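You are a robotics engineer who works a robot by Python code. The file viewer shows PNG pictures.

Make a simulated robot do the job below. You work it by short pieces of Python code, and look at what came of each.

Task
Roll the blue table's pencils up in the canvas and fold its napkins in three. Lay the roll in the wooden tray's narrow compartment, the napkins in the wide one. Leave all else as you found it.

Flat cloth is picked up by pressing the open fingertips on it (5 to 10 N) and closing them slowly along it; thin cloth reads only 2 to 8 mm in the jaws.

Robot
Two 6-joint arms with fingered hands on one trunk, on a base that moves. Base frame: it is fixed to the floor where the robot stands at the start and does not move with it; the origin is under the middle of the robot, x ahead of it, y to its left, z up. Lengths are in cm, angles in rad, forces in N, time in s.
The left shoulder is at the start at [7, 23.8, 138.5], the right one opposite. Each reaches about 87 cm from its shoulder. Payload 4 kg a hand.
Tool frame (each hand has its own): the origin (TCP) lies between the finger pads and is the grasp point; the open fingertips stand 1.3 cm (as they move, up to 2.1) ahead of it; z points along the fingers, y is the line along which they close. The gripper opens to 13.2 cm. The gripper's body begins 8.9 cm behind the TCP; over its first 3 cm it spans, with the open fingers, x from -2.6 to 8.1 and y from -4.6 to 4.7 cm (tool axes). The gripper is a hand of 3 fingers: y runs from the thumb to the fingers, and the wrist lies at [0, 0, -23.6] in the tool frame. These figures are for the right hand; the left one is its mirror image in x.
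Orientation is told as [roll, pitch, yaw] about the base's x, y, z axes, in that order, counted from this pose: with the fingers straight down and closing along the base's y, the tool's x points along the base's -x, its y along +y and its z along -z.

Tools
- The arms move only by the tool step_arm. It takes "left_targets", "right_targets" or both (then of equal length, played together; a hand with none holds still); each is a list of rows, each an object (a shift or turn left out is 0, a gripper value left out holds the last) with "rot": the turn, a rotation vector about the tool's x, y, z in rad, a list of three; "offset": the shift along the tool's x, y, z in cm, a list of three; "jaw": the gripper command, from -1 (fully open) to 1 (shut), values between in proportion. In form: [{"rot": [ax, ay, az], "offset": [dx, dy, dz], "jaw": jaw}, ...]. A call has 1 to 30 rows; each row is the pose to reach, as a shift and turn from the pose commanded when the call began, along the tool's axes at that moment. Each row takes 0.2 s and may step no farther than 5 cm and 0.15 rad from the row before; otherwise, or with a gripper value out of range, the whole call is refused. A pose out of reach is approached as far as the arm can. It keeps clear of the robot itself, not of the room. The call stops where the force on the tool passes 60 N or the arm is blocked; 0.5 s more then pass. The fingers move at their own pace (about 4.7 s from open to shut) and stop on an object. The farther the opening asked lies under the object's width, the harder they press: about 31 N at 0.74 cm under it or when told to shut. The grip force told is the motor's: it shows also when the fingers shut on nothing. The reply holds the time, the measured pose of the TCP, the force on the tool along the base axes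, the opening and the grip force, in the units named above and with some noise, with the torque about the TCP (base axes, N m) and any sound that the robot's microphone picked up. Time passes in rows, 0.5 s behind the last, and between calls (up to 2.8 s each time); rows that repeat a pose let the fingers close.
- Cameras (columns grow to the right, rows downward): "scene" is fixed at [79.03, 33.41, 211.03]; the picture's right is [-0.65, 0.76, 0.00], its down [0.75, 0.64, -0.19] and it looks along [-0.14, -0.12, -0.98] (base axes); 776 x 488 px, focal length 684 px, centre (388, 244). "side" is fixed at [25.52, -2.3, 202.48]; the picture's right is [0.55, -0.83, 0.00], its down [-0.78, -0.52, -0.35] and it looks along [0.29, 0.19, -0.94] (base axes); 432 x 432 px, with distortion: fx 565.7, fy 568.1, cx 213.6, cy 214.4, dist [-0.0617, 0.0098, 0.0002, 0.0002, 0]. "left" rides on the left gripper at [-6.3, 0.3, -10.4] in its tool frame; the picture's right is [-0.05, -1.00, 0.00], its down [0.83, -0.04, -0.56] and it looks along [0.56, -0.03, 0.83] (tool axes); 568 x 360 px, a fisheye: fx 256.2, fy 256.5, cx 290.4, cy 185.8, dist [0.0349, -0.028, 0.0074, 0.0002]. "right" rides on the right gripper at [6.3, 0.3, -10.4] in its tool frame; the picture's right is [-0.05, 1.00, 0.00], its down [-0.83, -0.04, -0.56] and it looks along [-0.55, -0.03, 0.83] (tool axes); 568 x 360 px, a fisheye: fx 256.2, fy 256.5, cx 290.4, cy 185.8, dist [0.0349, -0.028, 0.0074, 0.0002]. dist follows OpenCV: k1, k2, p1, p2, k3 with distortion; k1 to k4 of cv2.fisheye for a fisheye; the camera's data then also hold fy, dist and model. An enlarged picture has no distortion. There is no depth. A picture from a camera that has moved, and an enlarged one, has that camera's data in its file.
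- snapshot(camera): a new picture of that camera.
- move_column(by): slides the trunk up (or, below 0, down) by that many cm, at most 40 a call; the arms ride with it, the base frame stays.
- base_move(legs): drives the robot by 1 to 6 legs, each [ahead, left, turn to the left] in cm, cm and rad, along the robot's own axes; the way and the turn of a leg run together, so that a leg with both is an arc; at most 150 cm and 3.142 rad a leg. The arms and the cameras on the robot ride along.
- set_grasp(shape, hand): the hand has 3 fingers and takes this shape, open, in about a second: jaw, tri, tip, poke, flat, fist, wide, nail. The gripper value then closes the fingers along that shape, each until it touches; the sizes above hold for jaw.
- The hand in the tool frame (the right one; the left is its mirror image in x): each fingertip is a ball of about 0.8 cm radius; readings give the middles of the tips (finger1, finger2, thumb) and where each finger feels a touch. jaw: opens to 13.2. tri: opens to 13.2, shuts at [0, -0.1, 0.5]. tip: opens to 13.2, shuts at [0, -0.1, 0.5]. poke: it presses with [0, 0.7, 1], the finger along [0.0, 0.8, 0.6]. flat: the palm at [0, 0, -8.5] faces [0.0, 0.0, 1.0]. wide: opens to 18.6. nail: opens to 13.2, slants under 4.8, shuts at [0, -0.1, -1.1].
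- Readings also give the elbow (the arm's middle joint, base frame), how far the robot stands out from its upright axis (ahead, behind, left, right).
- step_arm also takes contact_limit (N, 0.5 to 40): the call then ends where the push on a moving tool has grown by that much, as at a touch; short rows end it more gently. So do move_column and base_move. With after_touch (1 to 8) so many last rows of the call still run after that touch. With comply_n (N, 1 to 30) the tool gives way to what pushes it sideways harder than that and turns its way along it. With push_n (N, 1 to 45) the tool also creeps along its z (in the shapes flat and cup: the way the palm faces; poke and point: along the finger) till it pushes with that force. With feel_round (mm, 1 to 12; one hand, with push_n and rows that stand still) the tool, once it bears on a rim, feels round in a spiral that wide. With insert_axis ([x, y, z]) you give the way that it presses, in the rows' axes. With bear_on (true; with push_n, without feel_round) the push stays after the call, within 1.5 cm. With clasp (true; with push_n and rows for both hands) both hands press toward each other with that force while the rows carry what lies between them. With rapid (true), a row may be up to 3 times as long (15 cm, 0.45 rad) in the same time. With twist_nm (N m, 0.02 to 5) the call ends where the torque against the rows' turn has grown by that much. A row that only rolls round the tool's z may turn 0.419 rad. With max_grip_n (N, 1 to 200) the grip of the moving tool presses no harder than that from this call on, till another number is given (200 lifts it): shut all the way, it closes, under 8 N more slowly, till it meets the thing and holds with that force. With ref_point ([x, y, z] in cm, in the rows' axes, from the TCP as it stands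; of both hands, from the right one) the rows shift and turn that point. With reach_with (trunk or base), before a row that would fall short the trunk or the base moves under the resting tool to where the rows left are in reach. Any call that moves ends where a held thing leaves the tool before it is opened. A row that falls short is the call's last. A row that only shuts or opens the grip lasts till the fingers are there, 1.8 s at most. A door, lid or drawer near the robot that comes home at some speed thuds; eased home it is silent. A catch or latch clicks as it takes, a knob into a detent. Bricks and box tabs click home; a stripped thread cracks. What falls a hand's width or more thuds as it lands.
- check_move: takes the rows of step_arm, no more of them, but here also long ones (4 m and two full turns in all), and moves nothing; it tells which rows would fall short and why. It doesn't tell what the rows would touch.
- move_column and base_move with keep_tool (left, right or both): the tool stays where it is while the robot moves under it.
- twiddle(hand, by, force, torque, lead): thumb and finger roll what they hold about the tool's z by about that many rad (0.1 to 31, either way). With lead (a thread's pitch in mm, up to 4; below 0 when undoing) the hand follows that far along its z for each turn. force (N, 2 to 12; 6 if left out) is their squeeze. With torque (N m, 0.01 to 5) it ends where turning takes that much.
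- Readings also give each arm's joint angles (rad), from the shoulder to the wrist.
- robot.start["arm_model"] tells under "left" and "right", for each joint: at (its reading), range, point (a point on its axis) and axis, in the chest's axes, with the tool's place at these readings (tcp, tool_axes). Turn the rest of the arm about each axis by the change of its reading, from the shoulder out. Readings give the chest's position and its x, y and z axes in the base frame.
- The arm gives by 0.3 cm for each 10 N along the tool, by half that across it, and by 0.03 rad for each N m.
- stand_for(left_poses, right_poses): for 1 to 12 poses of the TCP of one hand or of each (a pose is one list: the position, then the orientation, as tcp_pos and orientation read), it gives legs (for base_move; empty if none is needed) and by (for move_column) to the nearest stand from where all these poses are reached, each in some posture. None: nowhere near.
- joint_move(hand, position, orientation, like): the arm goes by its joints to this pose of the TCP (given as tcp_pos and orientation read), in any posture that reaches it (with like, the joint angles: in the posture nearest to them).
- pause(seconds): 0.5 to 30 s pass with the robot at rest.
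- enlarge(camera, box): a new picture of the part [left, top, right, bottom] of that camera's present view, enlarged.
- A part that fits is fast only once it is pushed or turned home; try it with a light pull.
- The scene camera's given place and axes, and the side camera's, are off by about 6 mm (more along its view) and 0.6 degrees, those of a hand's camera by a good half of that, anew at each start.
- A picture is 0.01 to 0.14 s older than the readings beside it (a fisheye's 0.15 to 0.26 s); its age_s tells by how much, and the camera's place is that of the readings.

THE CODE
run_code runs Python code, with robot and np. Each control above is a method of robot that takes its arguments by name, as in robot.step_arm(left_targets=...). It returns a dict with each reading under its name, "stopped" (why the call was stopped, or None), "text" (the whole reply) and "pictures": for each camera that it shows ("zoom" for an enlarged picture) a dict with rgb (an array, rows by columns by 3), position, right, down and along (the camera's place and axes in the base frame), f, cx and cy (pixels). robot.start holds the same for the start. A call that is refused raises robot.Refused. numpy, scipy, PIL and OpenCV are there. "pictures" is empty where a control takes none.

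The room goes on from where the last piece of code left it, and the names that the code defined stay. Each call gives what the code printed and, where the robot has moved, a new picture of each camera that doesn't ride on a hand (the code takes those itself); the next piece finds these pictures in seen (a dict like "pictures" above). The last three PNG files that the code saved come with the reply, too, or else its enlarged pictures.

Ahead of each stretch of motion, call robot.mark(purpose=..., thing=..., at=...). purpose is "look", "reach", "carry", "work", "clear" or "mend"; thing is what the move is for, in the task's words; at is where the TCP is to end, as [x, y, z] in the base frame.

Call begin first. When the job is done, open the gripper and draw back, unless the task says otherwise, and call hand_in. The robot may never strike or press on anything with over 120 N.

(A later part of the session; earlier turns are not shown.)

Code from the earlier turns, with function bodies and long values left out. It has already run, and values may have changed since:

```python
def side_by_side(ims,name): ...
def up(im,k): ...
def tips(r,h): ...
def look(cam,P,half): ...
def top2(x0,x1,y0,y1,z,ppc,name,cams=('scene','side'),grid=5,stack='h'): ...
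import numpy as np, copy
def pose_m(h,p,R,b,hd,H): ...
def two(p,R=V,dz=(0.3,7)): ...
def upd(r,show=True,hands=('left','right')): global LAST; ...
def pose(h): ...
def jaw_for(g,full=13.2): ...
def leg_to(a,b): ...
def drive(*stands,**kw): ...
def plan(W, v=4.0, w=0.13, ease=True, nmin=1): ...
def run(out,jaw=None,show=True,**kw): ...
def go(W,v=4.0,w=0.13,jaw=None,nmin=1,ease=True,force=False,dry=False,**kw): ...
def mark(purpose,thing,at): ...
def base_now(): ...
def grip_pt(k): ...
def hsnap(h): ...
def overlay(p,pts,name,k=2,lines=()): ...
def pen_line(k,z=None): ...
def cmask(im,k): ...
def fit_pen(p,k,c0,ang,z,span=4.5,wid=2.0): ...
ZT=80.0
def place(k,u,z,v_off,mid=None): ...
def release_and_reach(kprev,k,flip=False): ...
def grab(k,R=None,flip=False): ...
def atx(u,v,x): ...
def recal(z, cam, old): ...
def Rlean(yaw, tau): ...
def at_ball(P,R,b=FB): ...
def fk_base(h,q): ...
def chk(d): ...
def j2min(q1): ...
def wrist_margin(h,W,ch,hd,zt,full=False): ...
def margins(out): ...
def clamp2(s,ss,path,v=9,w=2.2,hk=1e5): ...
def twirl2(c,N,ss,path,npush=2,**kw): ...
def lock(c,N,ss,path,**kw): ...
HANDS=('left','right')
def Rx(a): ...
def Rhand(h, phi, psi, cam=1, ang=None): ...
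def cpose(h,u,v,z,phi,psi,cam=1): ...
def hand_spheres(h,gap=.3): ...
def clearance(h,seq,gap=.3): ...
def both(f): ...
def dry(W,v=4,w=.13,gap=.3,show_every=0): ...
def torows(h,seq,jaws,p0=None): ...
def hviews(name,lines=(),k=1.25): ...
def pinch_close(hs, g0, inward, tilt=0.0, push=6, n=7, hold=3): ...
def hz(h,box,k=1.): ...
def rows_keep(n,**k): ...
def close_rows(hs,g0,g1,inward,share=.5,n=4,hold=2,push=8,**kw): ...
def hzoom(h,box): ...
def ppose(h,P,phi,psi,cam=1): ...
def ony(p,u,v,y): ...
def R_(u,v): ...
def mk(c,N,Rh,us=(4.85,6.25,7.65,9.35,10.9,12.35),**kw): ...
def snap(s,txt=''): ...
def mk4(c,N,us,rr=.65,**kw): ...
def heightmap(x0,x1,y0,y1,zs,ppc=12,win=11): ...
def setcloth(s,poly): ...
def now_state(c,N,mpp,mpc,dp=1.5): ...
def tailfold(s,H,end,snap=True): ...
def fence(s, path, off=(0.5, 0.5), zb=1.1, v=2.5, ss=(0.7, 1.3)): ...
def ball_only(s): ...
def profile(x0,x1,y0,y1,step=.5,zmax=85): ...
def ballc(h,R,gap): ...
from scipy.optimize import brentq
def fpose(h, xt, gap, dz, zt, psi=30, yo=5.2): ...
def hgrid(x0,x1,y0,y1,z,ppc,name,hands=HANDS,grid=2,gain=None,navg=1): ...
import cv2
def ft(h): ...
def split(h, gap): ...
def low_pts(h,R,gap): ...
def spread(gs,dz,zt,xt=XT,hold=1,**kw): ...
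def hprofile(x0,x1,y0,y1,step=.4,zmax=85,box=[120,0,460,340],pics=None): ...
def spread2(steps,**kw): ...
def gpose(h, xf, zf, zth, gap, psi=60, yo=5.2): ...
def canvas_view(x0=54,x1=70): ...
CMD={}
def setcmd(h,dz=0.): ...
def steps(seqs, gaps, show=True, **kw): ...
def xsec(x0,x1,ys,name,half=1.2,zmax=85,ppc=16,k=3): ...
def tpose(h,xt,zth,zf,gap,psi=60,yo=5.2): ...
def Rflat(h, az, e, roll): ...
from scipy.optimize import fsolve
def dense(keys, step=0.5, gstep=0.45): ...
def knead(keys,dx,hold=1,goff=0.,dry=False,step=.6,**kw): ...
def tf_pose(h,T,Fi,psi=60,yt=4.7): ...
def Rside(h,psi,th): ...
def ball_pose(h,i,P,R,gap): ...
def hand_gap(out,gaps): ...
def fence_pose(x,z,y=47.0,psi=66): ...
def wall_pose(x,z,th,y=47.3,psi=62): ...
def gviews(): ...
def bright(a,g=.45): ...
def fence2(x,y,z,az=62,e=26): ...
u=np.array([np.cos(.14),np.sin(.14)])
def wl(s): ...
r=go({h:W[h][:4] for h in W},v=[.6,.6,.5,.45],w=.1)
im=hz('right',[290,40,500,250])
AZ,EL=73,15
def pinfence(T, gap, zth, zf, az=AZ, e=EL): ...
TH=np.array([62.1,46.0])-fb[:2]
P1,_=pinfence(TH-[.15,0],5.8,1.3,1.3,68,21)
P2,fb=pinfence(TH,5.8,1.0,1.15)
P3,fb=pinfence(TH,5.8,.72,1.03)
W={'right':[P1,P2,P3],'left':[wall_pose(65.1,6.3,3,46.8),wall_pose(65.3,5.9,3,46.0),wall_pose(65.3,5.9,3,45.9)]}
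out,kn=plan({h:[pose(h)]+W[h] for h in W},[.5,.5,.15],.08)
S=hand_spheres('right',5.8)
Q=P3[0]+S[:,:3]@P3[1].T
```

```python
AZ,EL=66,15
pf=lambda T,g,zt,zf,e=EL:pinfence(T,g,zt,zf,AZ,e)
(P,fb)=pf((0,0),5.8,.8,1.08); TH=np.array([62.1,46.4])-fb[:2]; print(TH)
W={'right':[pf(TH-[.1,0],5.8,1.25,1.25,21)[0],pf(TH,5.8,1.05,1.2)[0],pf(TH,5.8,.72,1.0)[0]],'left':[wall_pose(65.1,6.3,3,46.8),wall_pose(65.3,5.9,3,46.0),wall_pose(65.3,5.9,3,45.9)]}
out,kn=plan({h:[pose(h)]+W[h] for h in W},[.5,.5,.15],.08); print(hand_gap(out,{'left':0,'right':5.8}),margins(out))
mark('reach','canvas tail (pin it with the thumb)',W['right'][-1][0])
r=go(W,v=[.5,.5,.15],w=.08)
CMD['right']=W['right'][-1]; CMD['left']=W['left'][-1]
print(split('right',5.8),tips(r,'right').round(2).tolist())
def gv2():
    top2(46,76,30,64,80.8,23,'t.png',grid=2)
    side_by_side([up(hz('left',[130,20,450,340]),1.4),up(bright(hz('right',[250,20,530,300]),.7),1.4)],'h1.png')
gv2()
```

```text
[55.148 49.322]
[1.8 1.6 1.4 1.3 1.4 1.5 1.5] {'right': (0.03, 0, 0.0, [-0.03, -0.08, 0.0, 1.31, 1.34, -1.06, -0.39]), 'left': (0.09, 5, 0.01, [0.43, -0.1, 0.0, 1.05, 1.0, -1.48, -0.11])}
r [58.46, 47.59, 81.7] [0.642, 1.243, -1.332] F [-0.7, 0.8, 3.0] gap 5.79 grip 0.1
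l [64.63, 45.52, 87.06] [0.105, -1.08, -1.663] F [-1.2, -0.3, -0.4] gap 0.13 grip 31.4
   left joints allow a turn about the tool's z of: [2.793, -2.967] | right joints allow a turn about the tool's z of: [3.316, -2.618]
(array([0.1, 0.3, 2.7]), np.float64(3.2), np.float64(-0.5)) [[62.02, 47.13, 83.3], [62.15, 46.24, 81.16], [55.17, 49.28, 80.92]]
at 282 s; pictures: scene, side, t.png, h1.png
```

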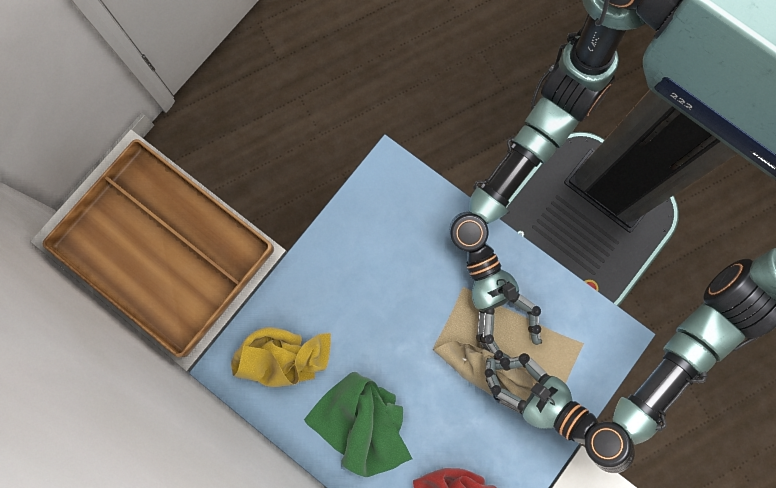

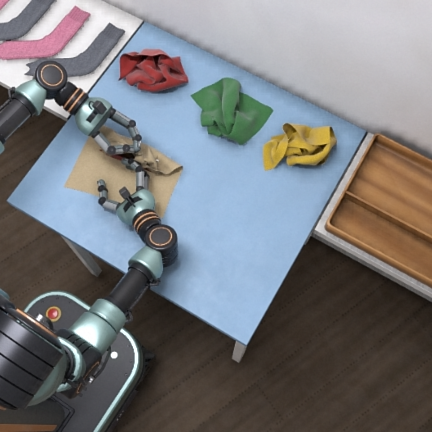

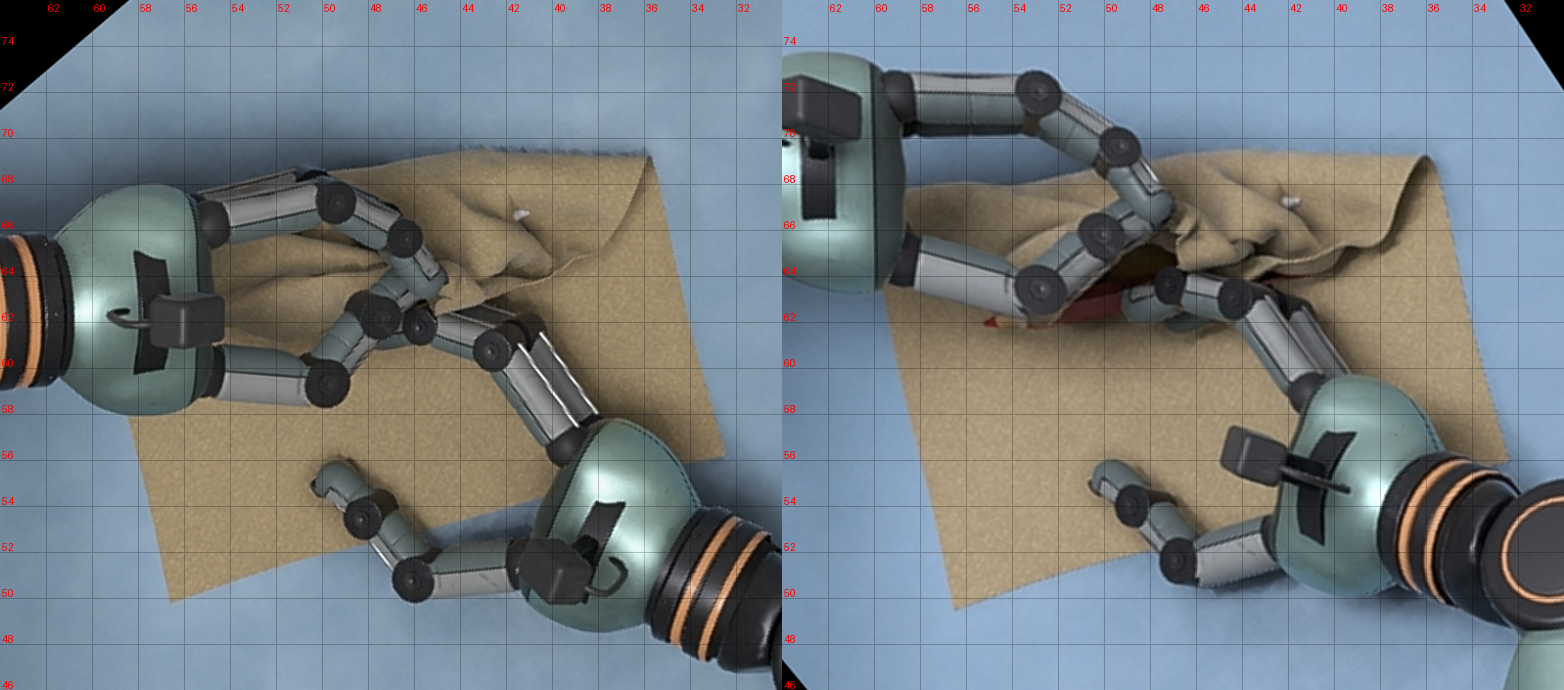

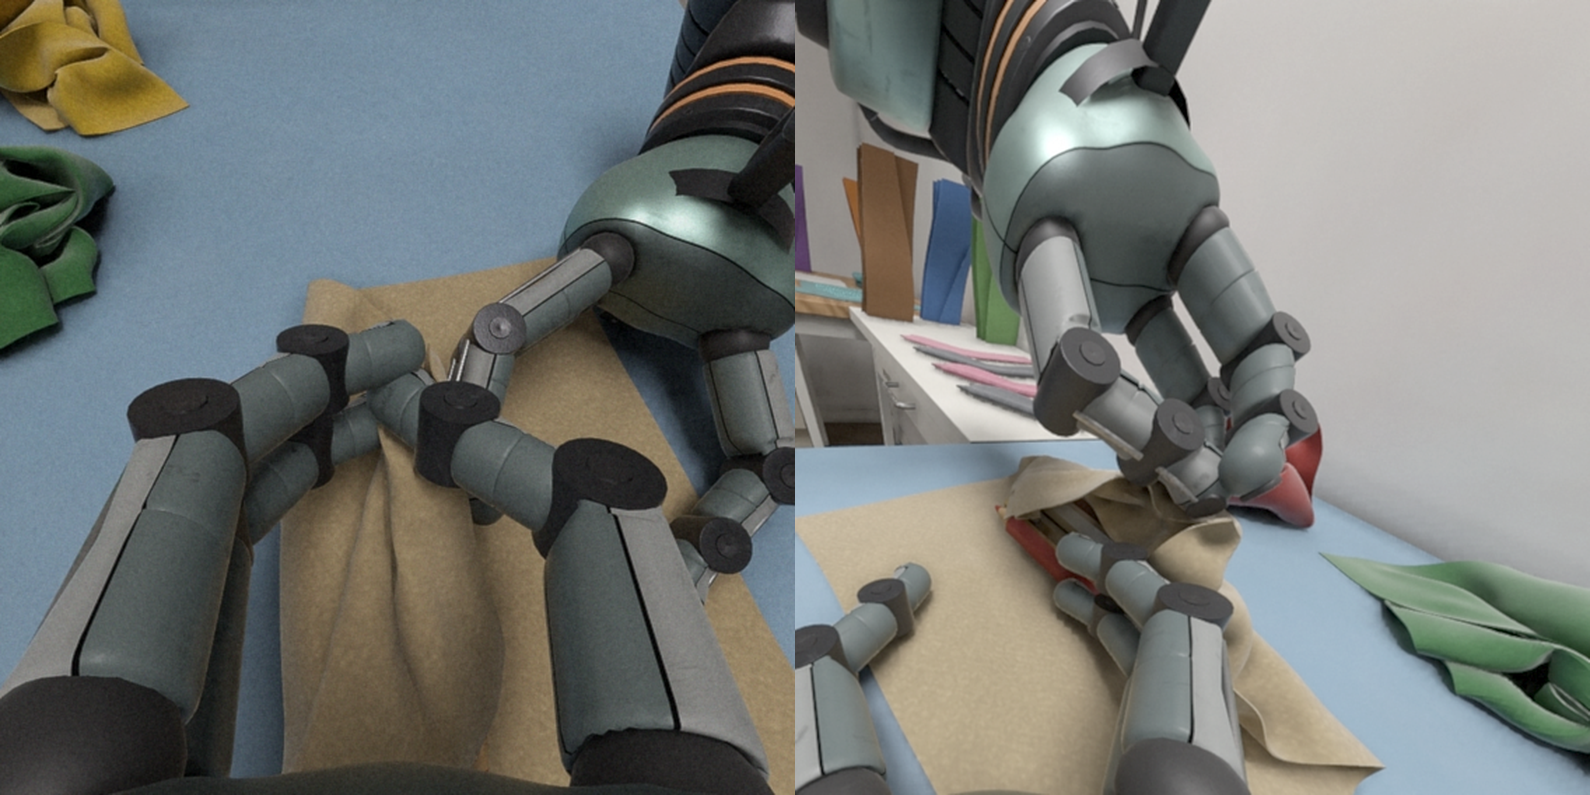

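```python
def pf2(T,Fi,zth,zf,e=EL):
    def mk(v):
        R=Rflat('right',v[0],e,v[1]); return R,ballc('right',R,v[2])
    def f(v):
        R,B=mk(v); d=B[2]-B[0]; return [d[0]-(Fi[0]-T[0]),d[1]-(Fi[1]-T[1]),d[2]-(zf-zth)]
    v=fsolve(f,[70,10,6]); R,B=mk(v); return (np.array([T[0],T[1],ZT+zth])-B[0],R),v
FB0=np.array([62.1,46.4]); ud=np.array([np.cos(.15),np.sin(.15)])
def push_rows(s0,s1,n,pin0,pin1):
    sr=[];gs=[];sl=[]
    for a in list(np.linspace(0,1,n+1)[1:])+[1]:
        P,v=pf2(TH,FB0+ud*(s0+(s1-s0)*a),.68,.96); sr.append(P); gs.append(v[2]); sl.append(wall_pose(*(np.array(pin0)+(np.array(pin1)-pin0)*a)))
    print(v.round(1),hand_gap({'left':sl,'right':sr},{'left':0,'right':gs[-1]}))
    r=steps({'left':sl,'right':sr},{'left':[None]*len(sl),'right':gs}); print(split('right',gs[-1])); return r
mark('work','pencil bundle: slide it back into the flap',pf2(TH,FB0+ud*3.5,.68,.96)[0][0])
r=push_rows(0,1.8,4,(65.3,5.9,3,45.9),(66.7,6.0,0,46.3))
gv2()
```

```text
[72.1  9.5  7.4] [1.2 1.3 1.4 1.5 1.5]
l [66.11, 45.94, 87.2] [-0.014, -1.082, -1.557] F [-1.1, -0.5, -0.3] gap 0.13 grip 30.7
r [59.45, 47.66, 81.73] [0.541, 1.264, -1.328] F [0.0, 0.5, 3.5] gap 7.75 grip 0.1
   left joints allow a turn about the tool's z of: [2.793, -2.967] | right joints allow a turn about the tool's z of: [3.316, -2.618]
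  tips [[66.15, 45.3, 88.24], [66.7, 46.21, 85.91], [66.08, 45.94, 87.16]]
  tips [[63.79, 47.36, 83.35], [64.23, 46.43, 81.17], [55.0, 49.39, 80.84]]
(array([0.8, 0. , 3.2]), np.float64(3.3), np.float64(-0.1))
at 284 s; pictures: scene, side, t.png, h1.png
```

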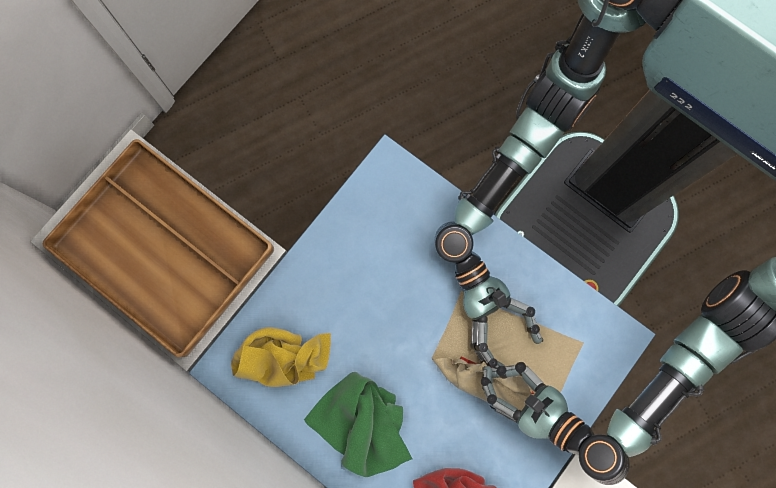

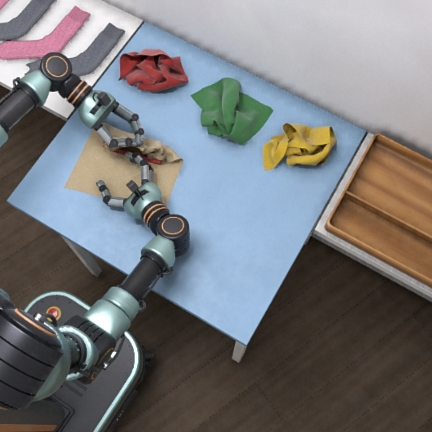

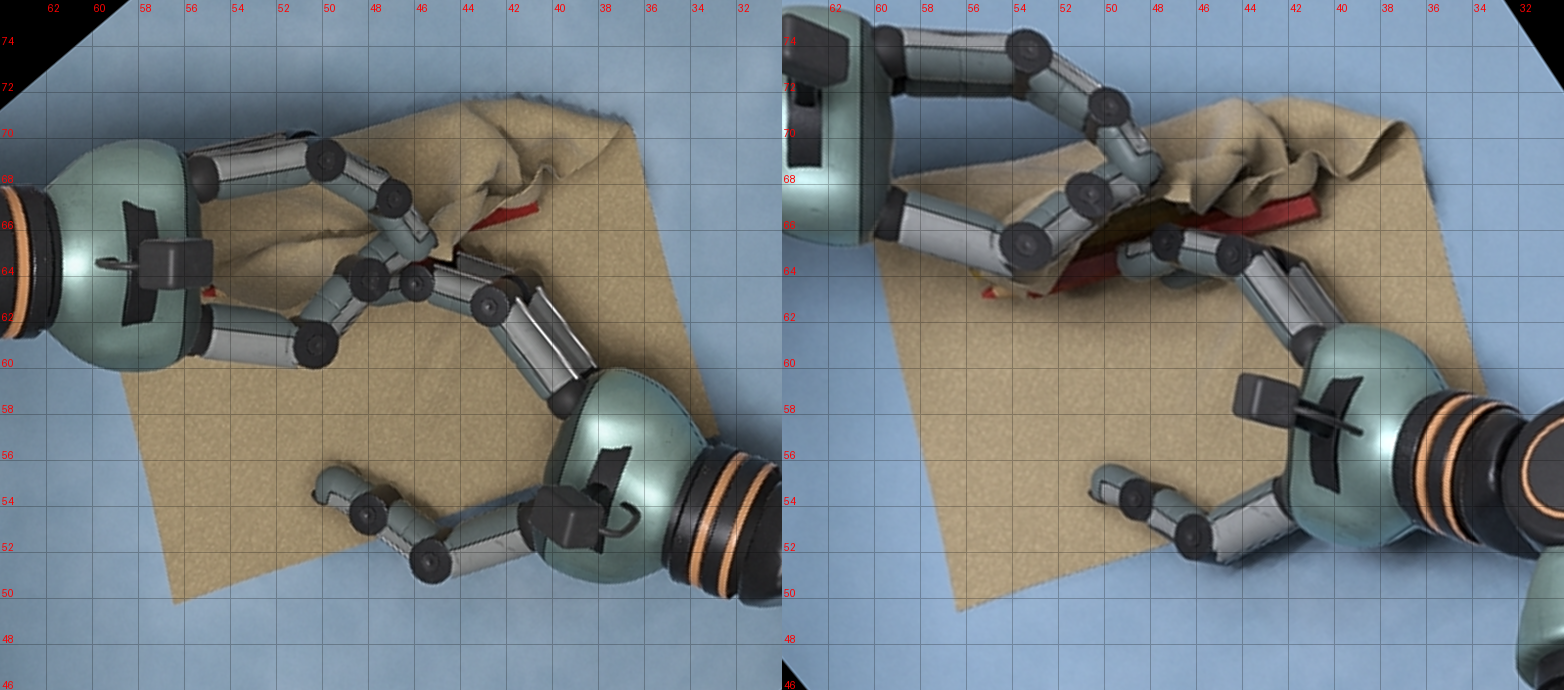

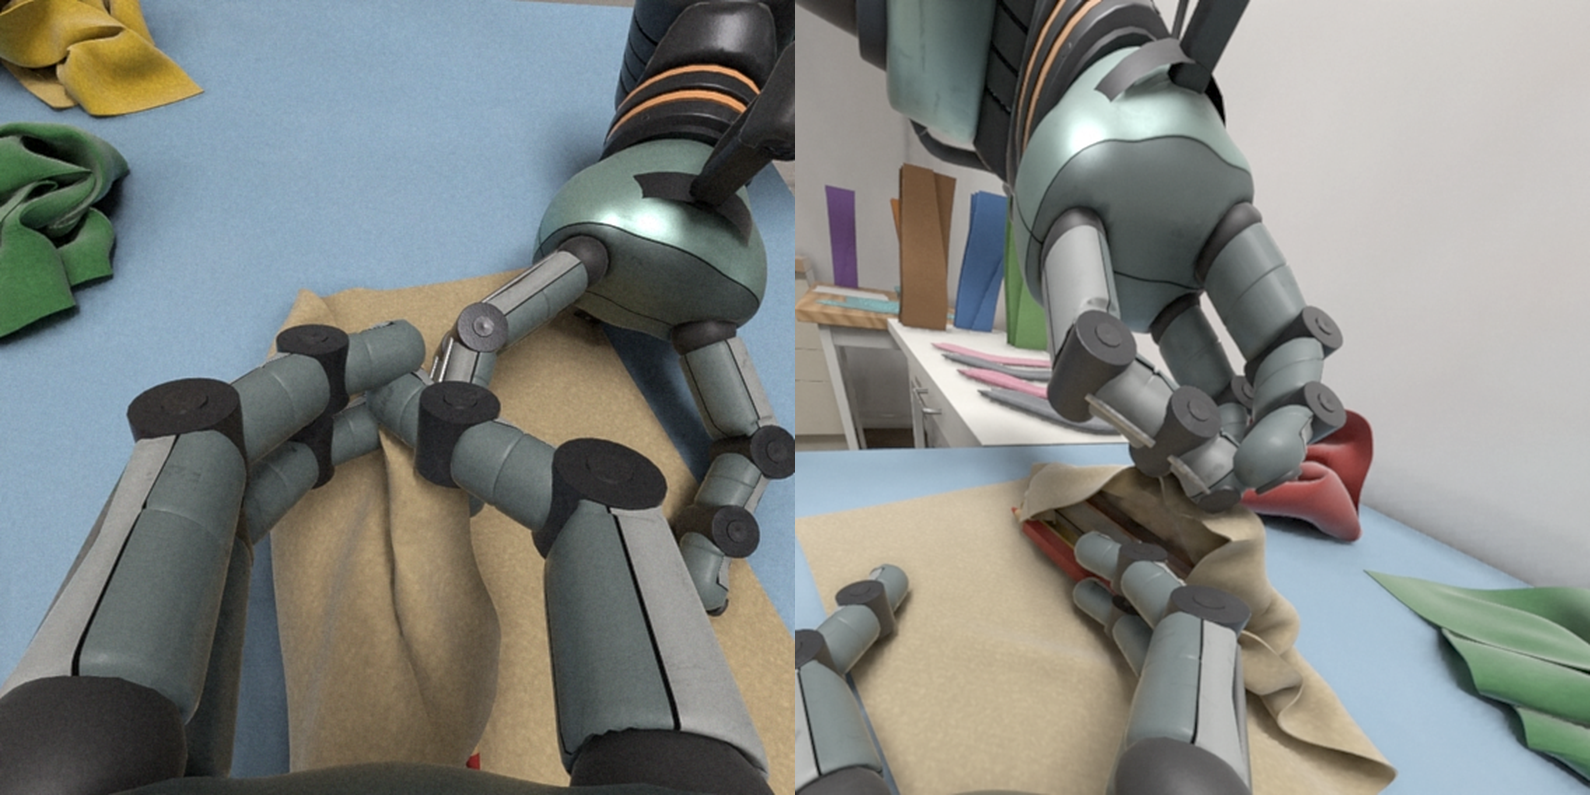

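```python
ims=[]
for c in('scene','side'):
    p=look(c,[68,41.5,82],6.5); ims.append(cv2.resize(p['rgb'],(int(p['rgb'].shape[1]*640/p['rgb'].shape[0]),640)))
side_by_side(ims,'h.png')
side_by_side([cv2.resize(bright(hz('right',[330,130,500,300]),.6),(780,780)),cv2.resize(bright(hz('left',[210,170,400,360]),.8),(780,780))],'h1.png')
```

```text
at 284 s; pictures: h.png, h1.png
```

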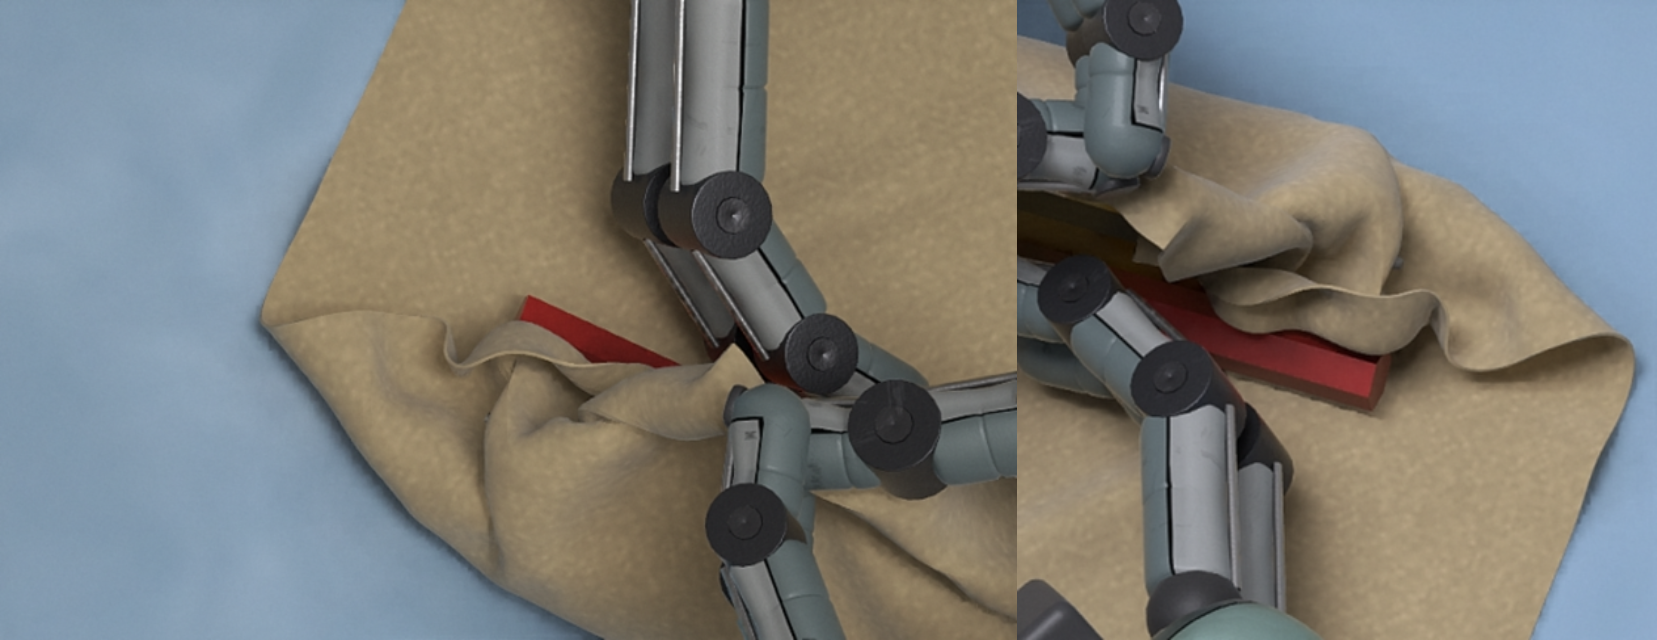

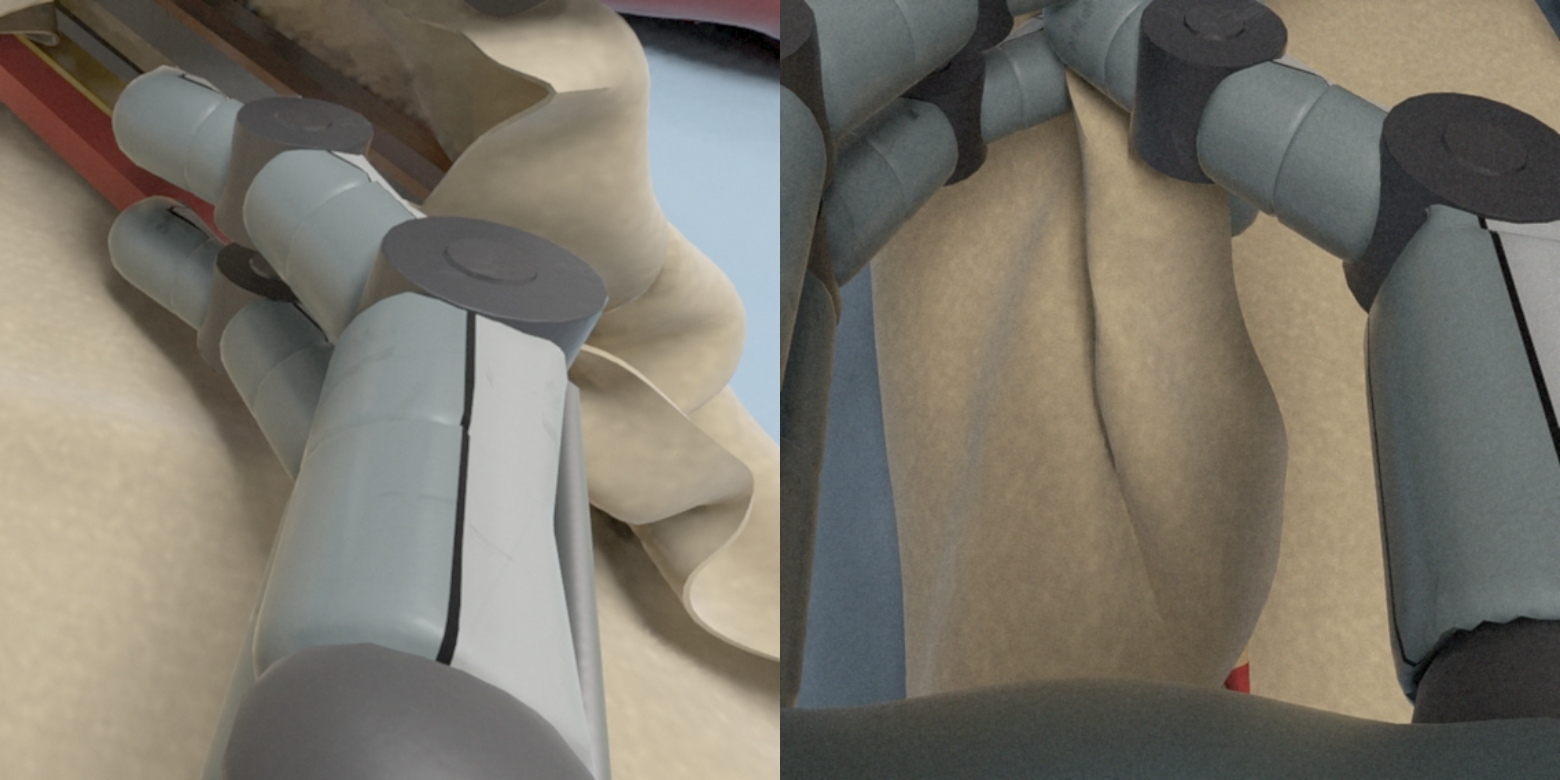

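```python
import inspect
print(pose('left'), pose('right'))
gv2()
```

```text
(array([66.11, 45.94, 87.2 ]), array([[-0.006,  1.   , -0.002],
       [ 0.47 ,  0.001, -0.883],
       [-0.883, -0.007, -0.47 ]])) (array([59.45, 47.66, 81.73]), array([[-0.073,  0.95 ,  0.303],
       [ 0.293, -0.27 ,  0.917],
       [ 0.953,  0.156, -0.259]]))
at 284 s; pictures: t.png, h1.png
```

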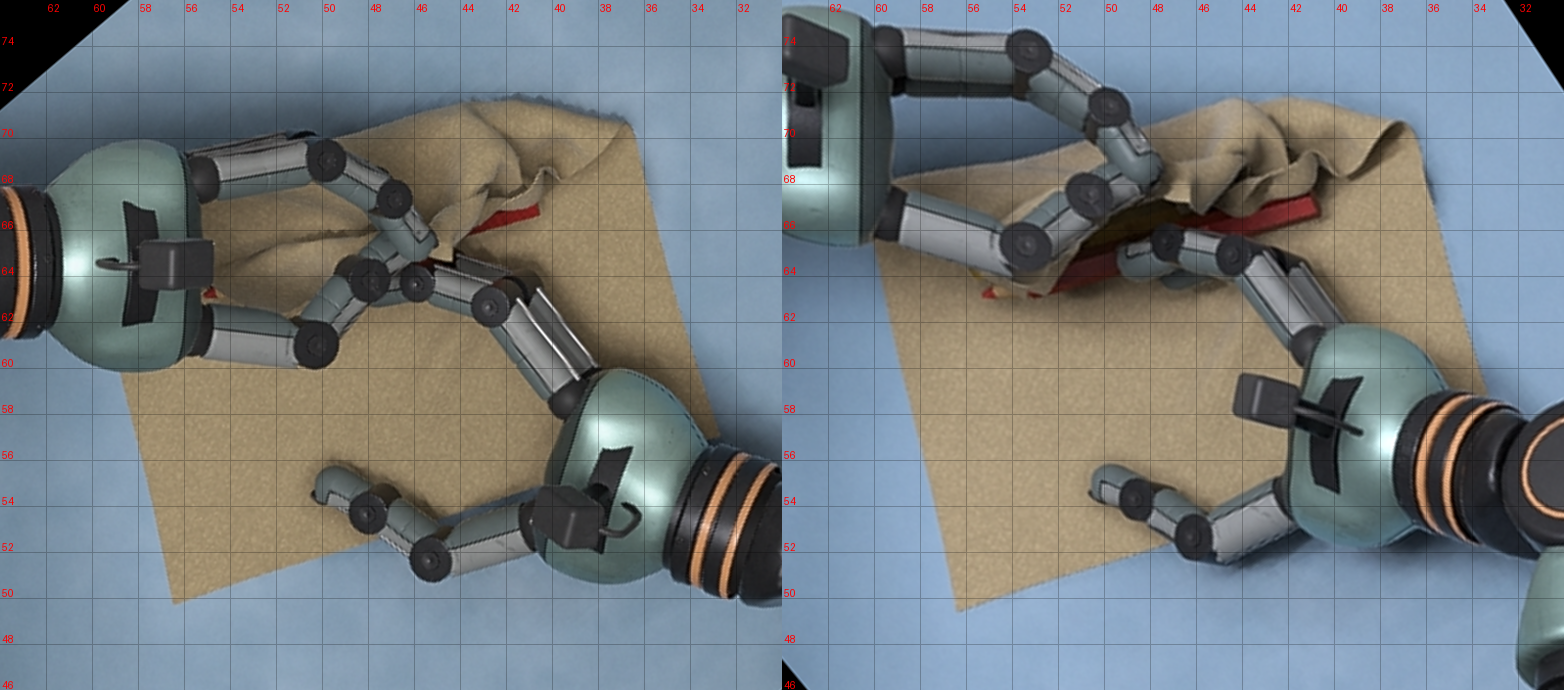

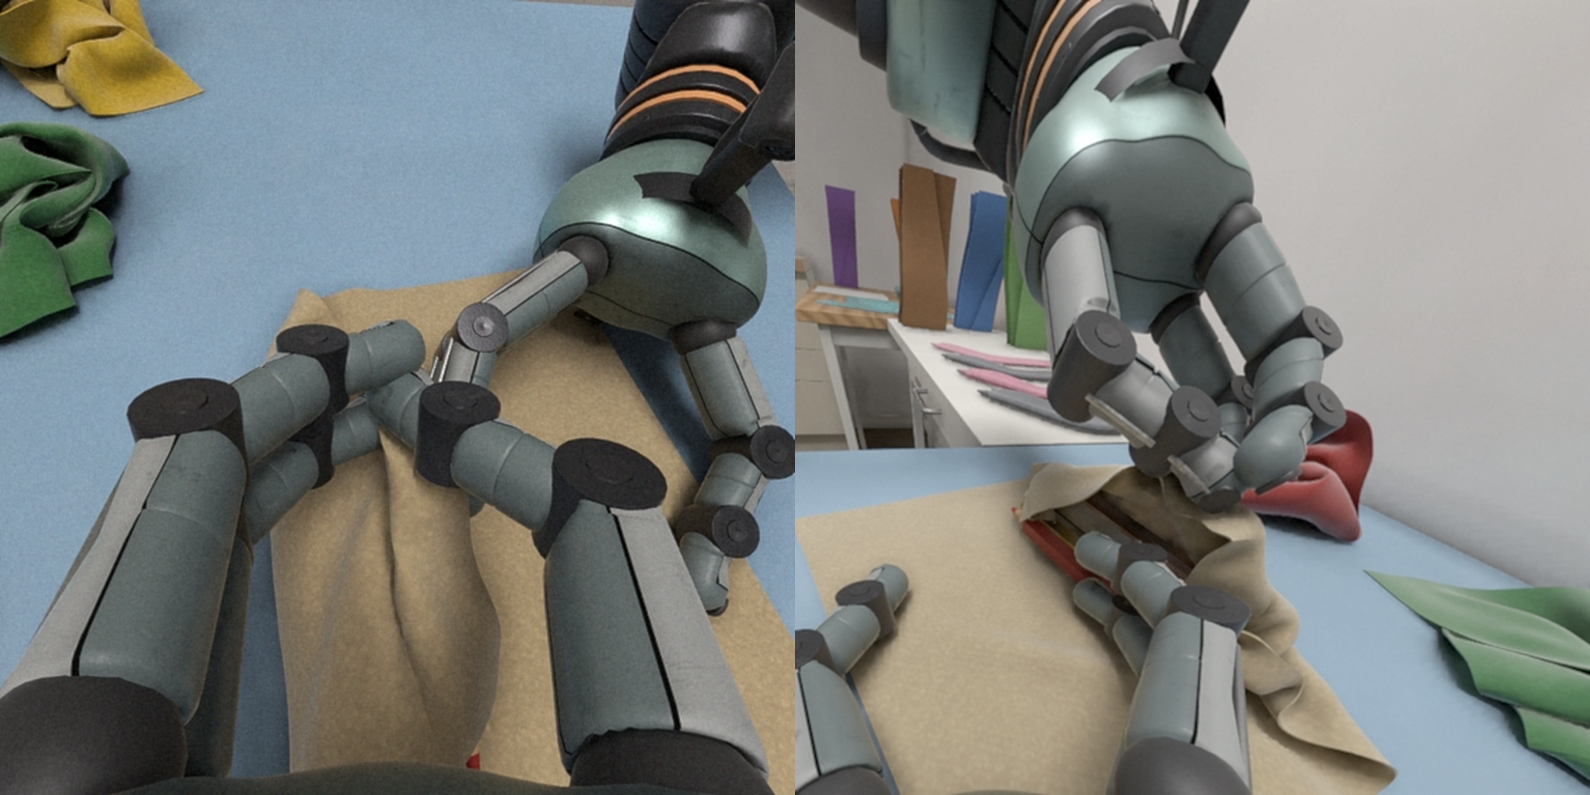

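```python
from PIL import Image
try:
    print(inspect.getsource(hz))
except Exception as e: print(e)
a=hz('right',[250,170,430,350]); 
print(type(a))
b=hz('left',[190,110,330,250])
print(type(b))
def asimg(a):
    if isinstance(a,dict): a=a['rgb']
    if isinstance(a,np.ndarray): a=Image.fromarray(a.astype(np.uint8))
    return a
A=asimg(a);B=asimg(b);print(A.size,B.size)
A=A.resize((900,900));B=B.resize((900,900))
im=Image.new('RGB',(1800,900));im.paste(A,(0,0));im.paste(B,(900,0));im.save('h1.png')
top2(60,75,33,50,82.5,45,'t.png',grid=1)
```

```text
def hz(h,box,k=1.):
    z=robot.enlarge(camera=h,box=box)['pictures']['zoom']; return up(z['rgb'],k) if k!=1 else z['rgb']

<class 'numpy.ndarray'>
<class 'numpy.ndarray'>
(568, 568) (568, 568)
at 284 s; pictures: h1.png, t.png
```

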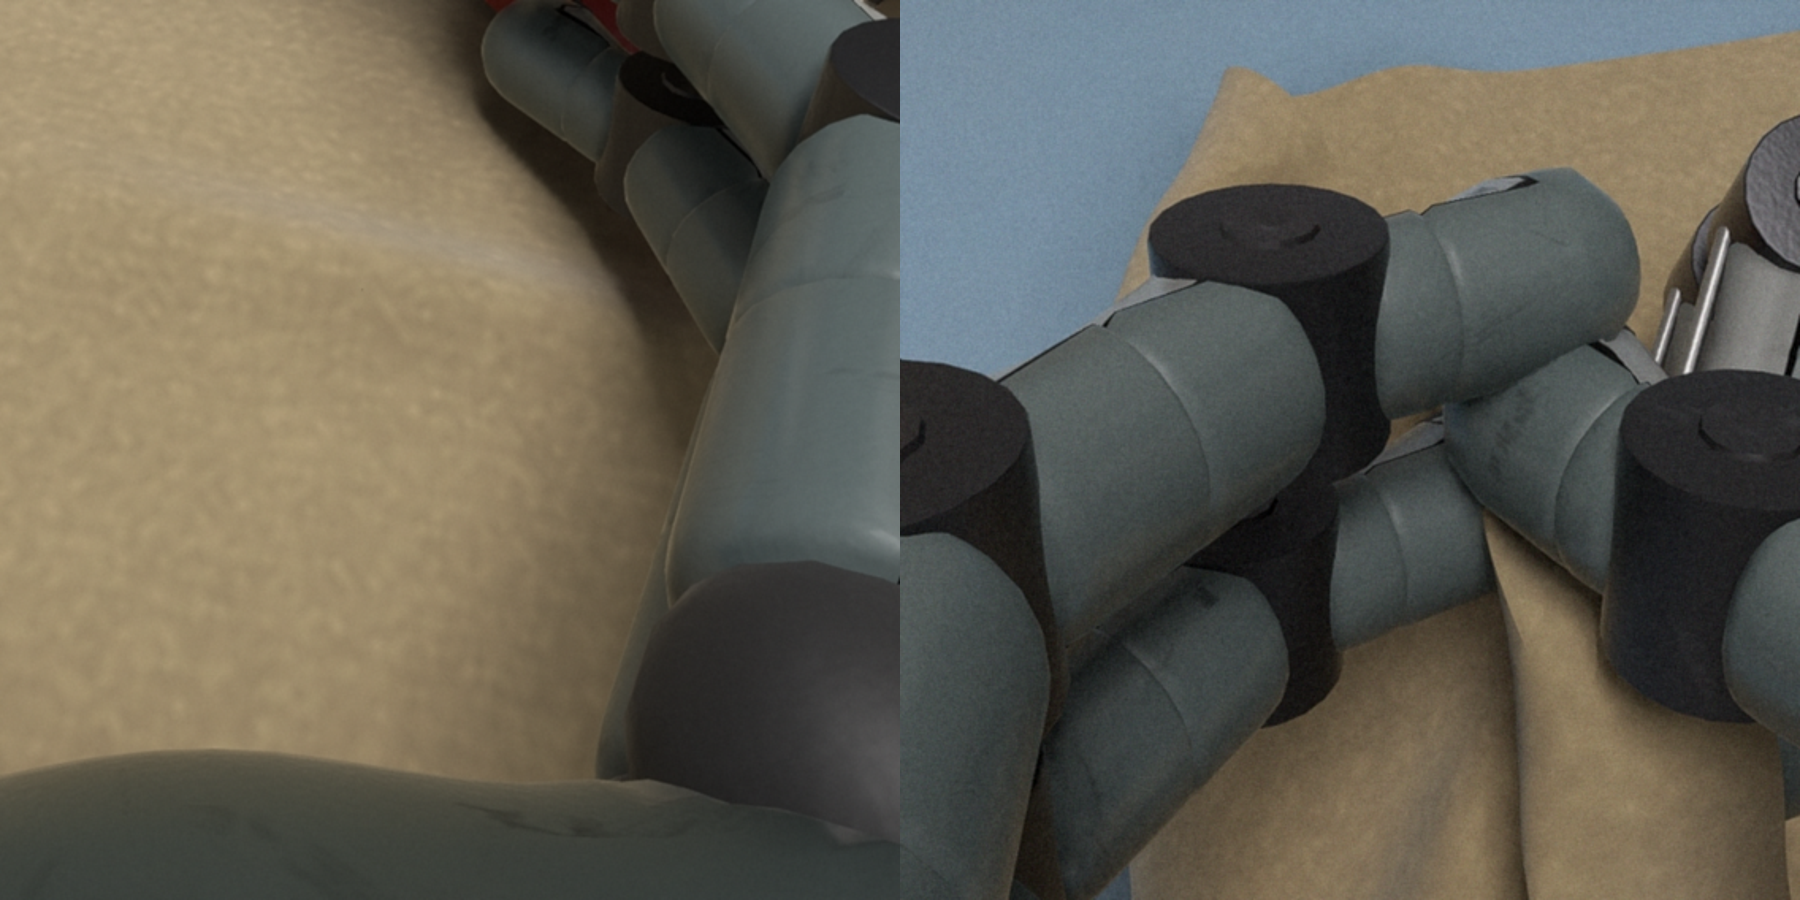

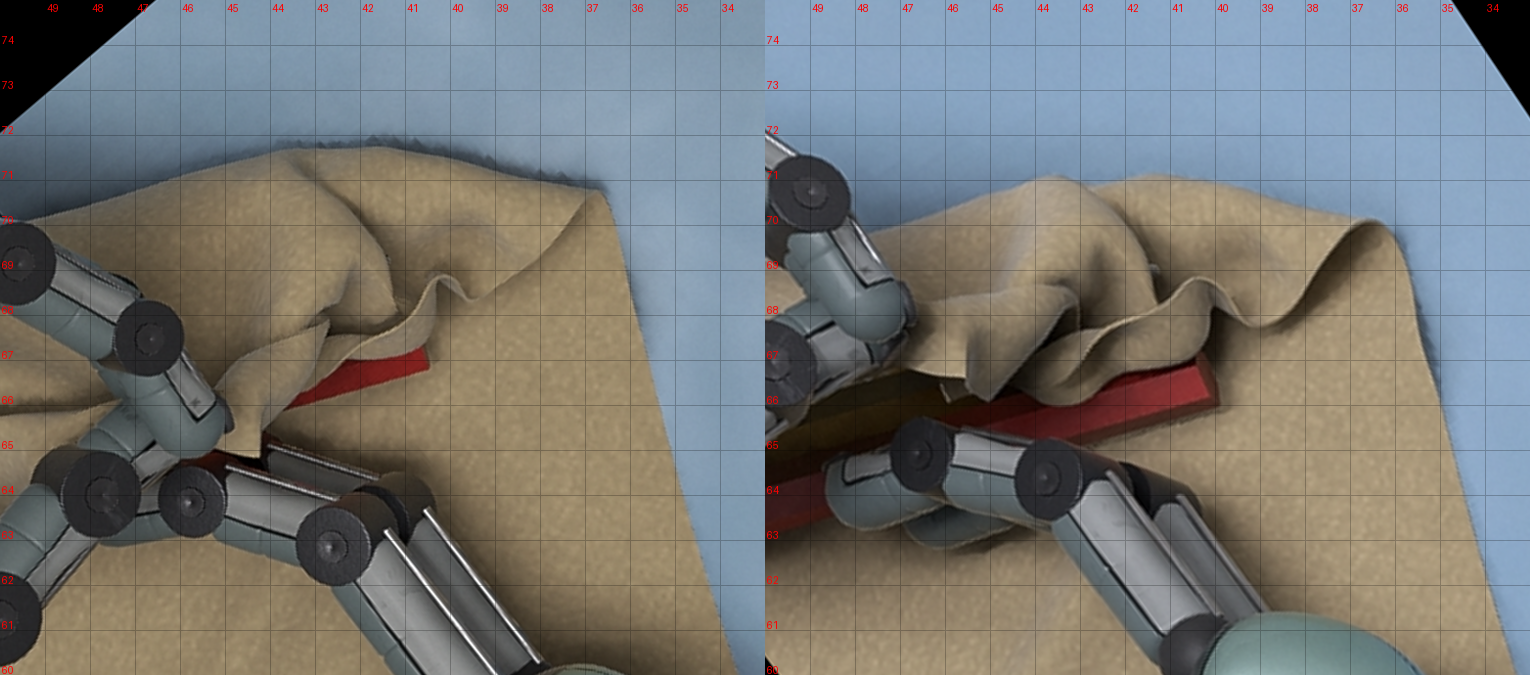

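```python
a=hz('right',[290,70,450,230]); 
Image.fromarray(bright(a,0.8) if False else a).resize((1100,1100),Image.LANCZOS).save('h1.png')
```

```text
at 284 s; pictures: h1.png
```

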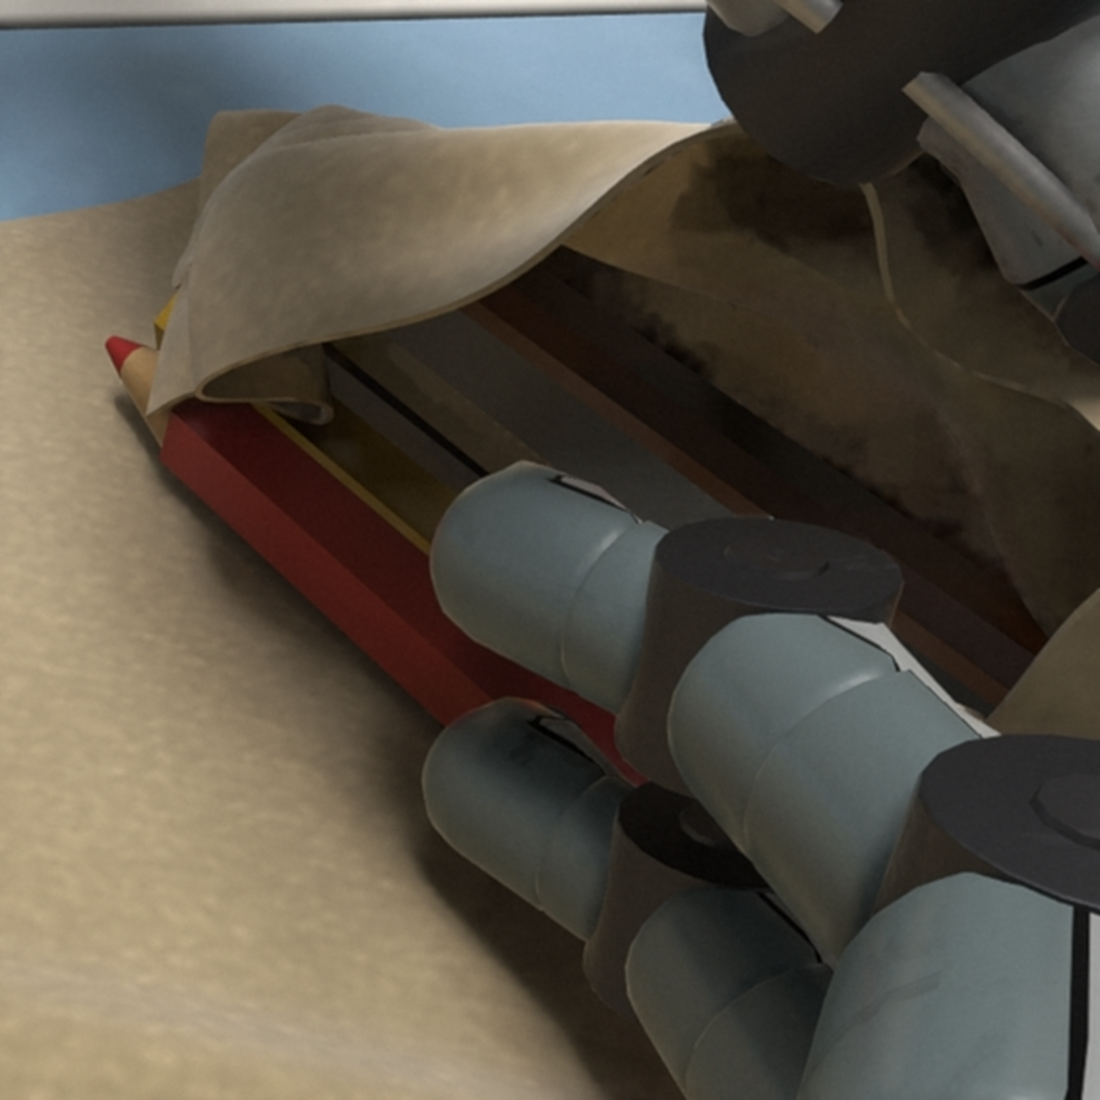

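```python
a=hz('right',[370,120,500,250]); b=hz('right',[330,90,410,170])
im=Image.new('RGB',(1800,900));im.paste(Image.fromarray(a).resize((900,900),Image.LANCZOS),(900,0));im.paste(Image.fromarray(b).resize((900,900),Image.LANCZOS),(0,0));im.save('h1.png')
```

```text
at 284 s; pictures: h1.png
```

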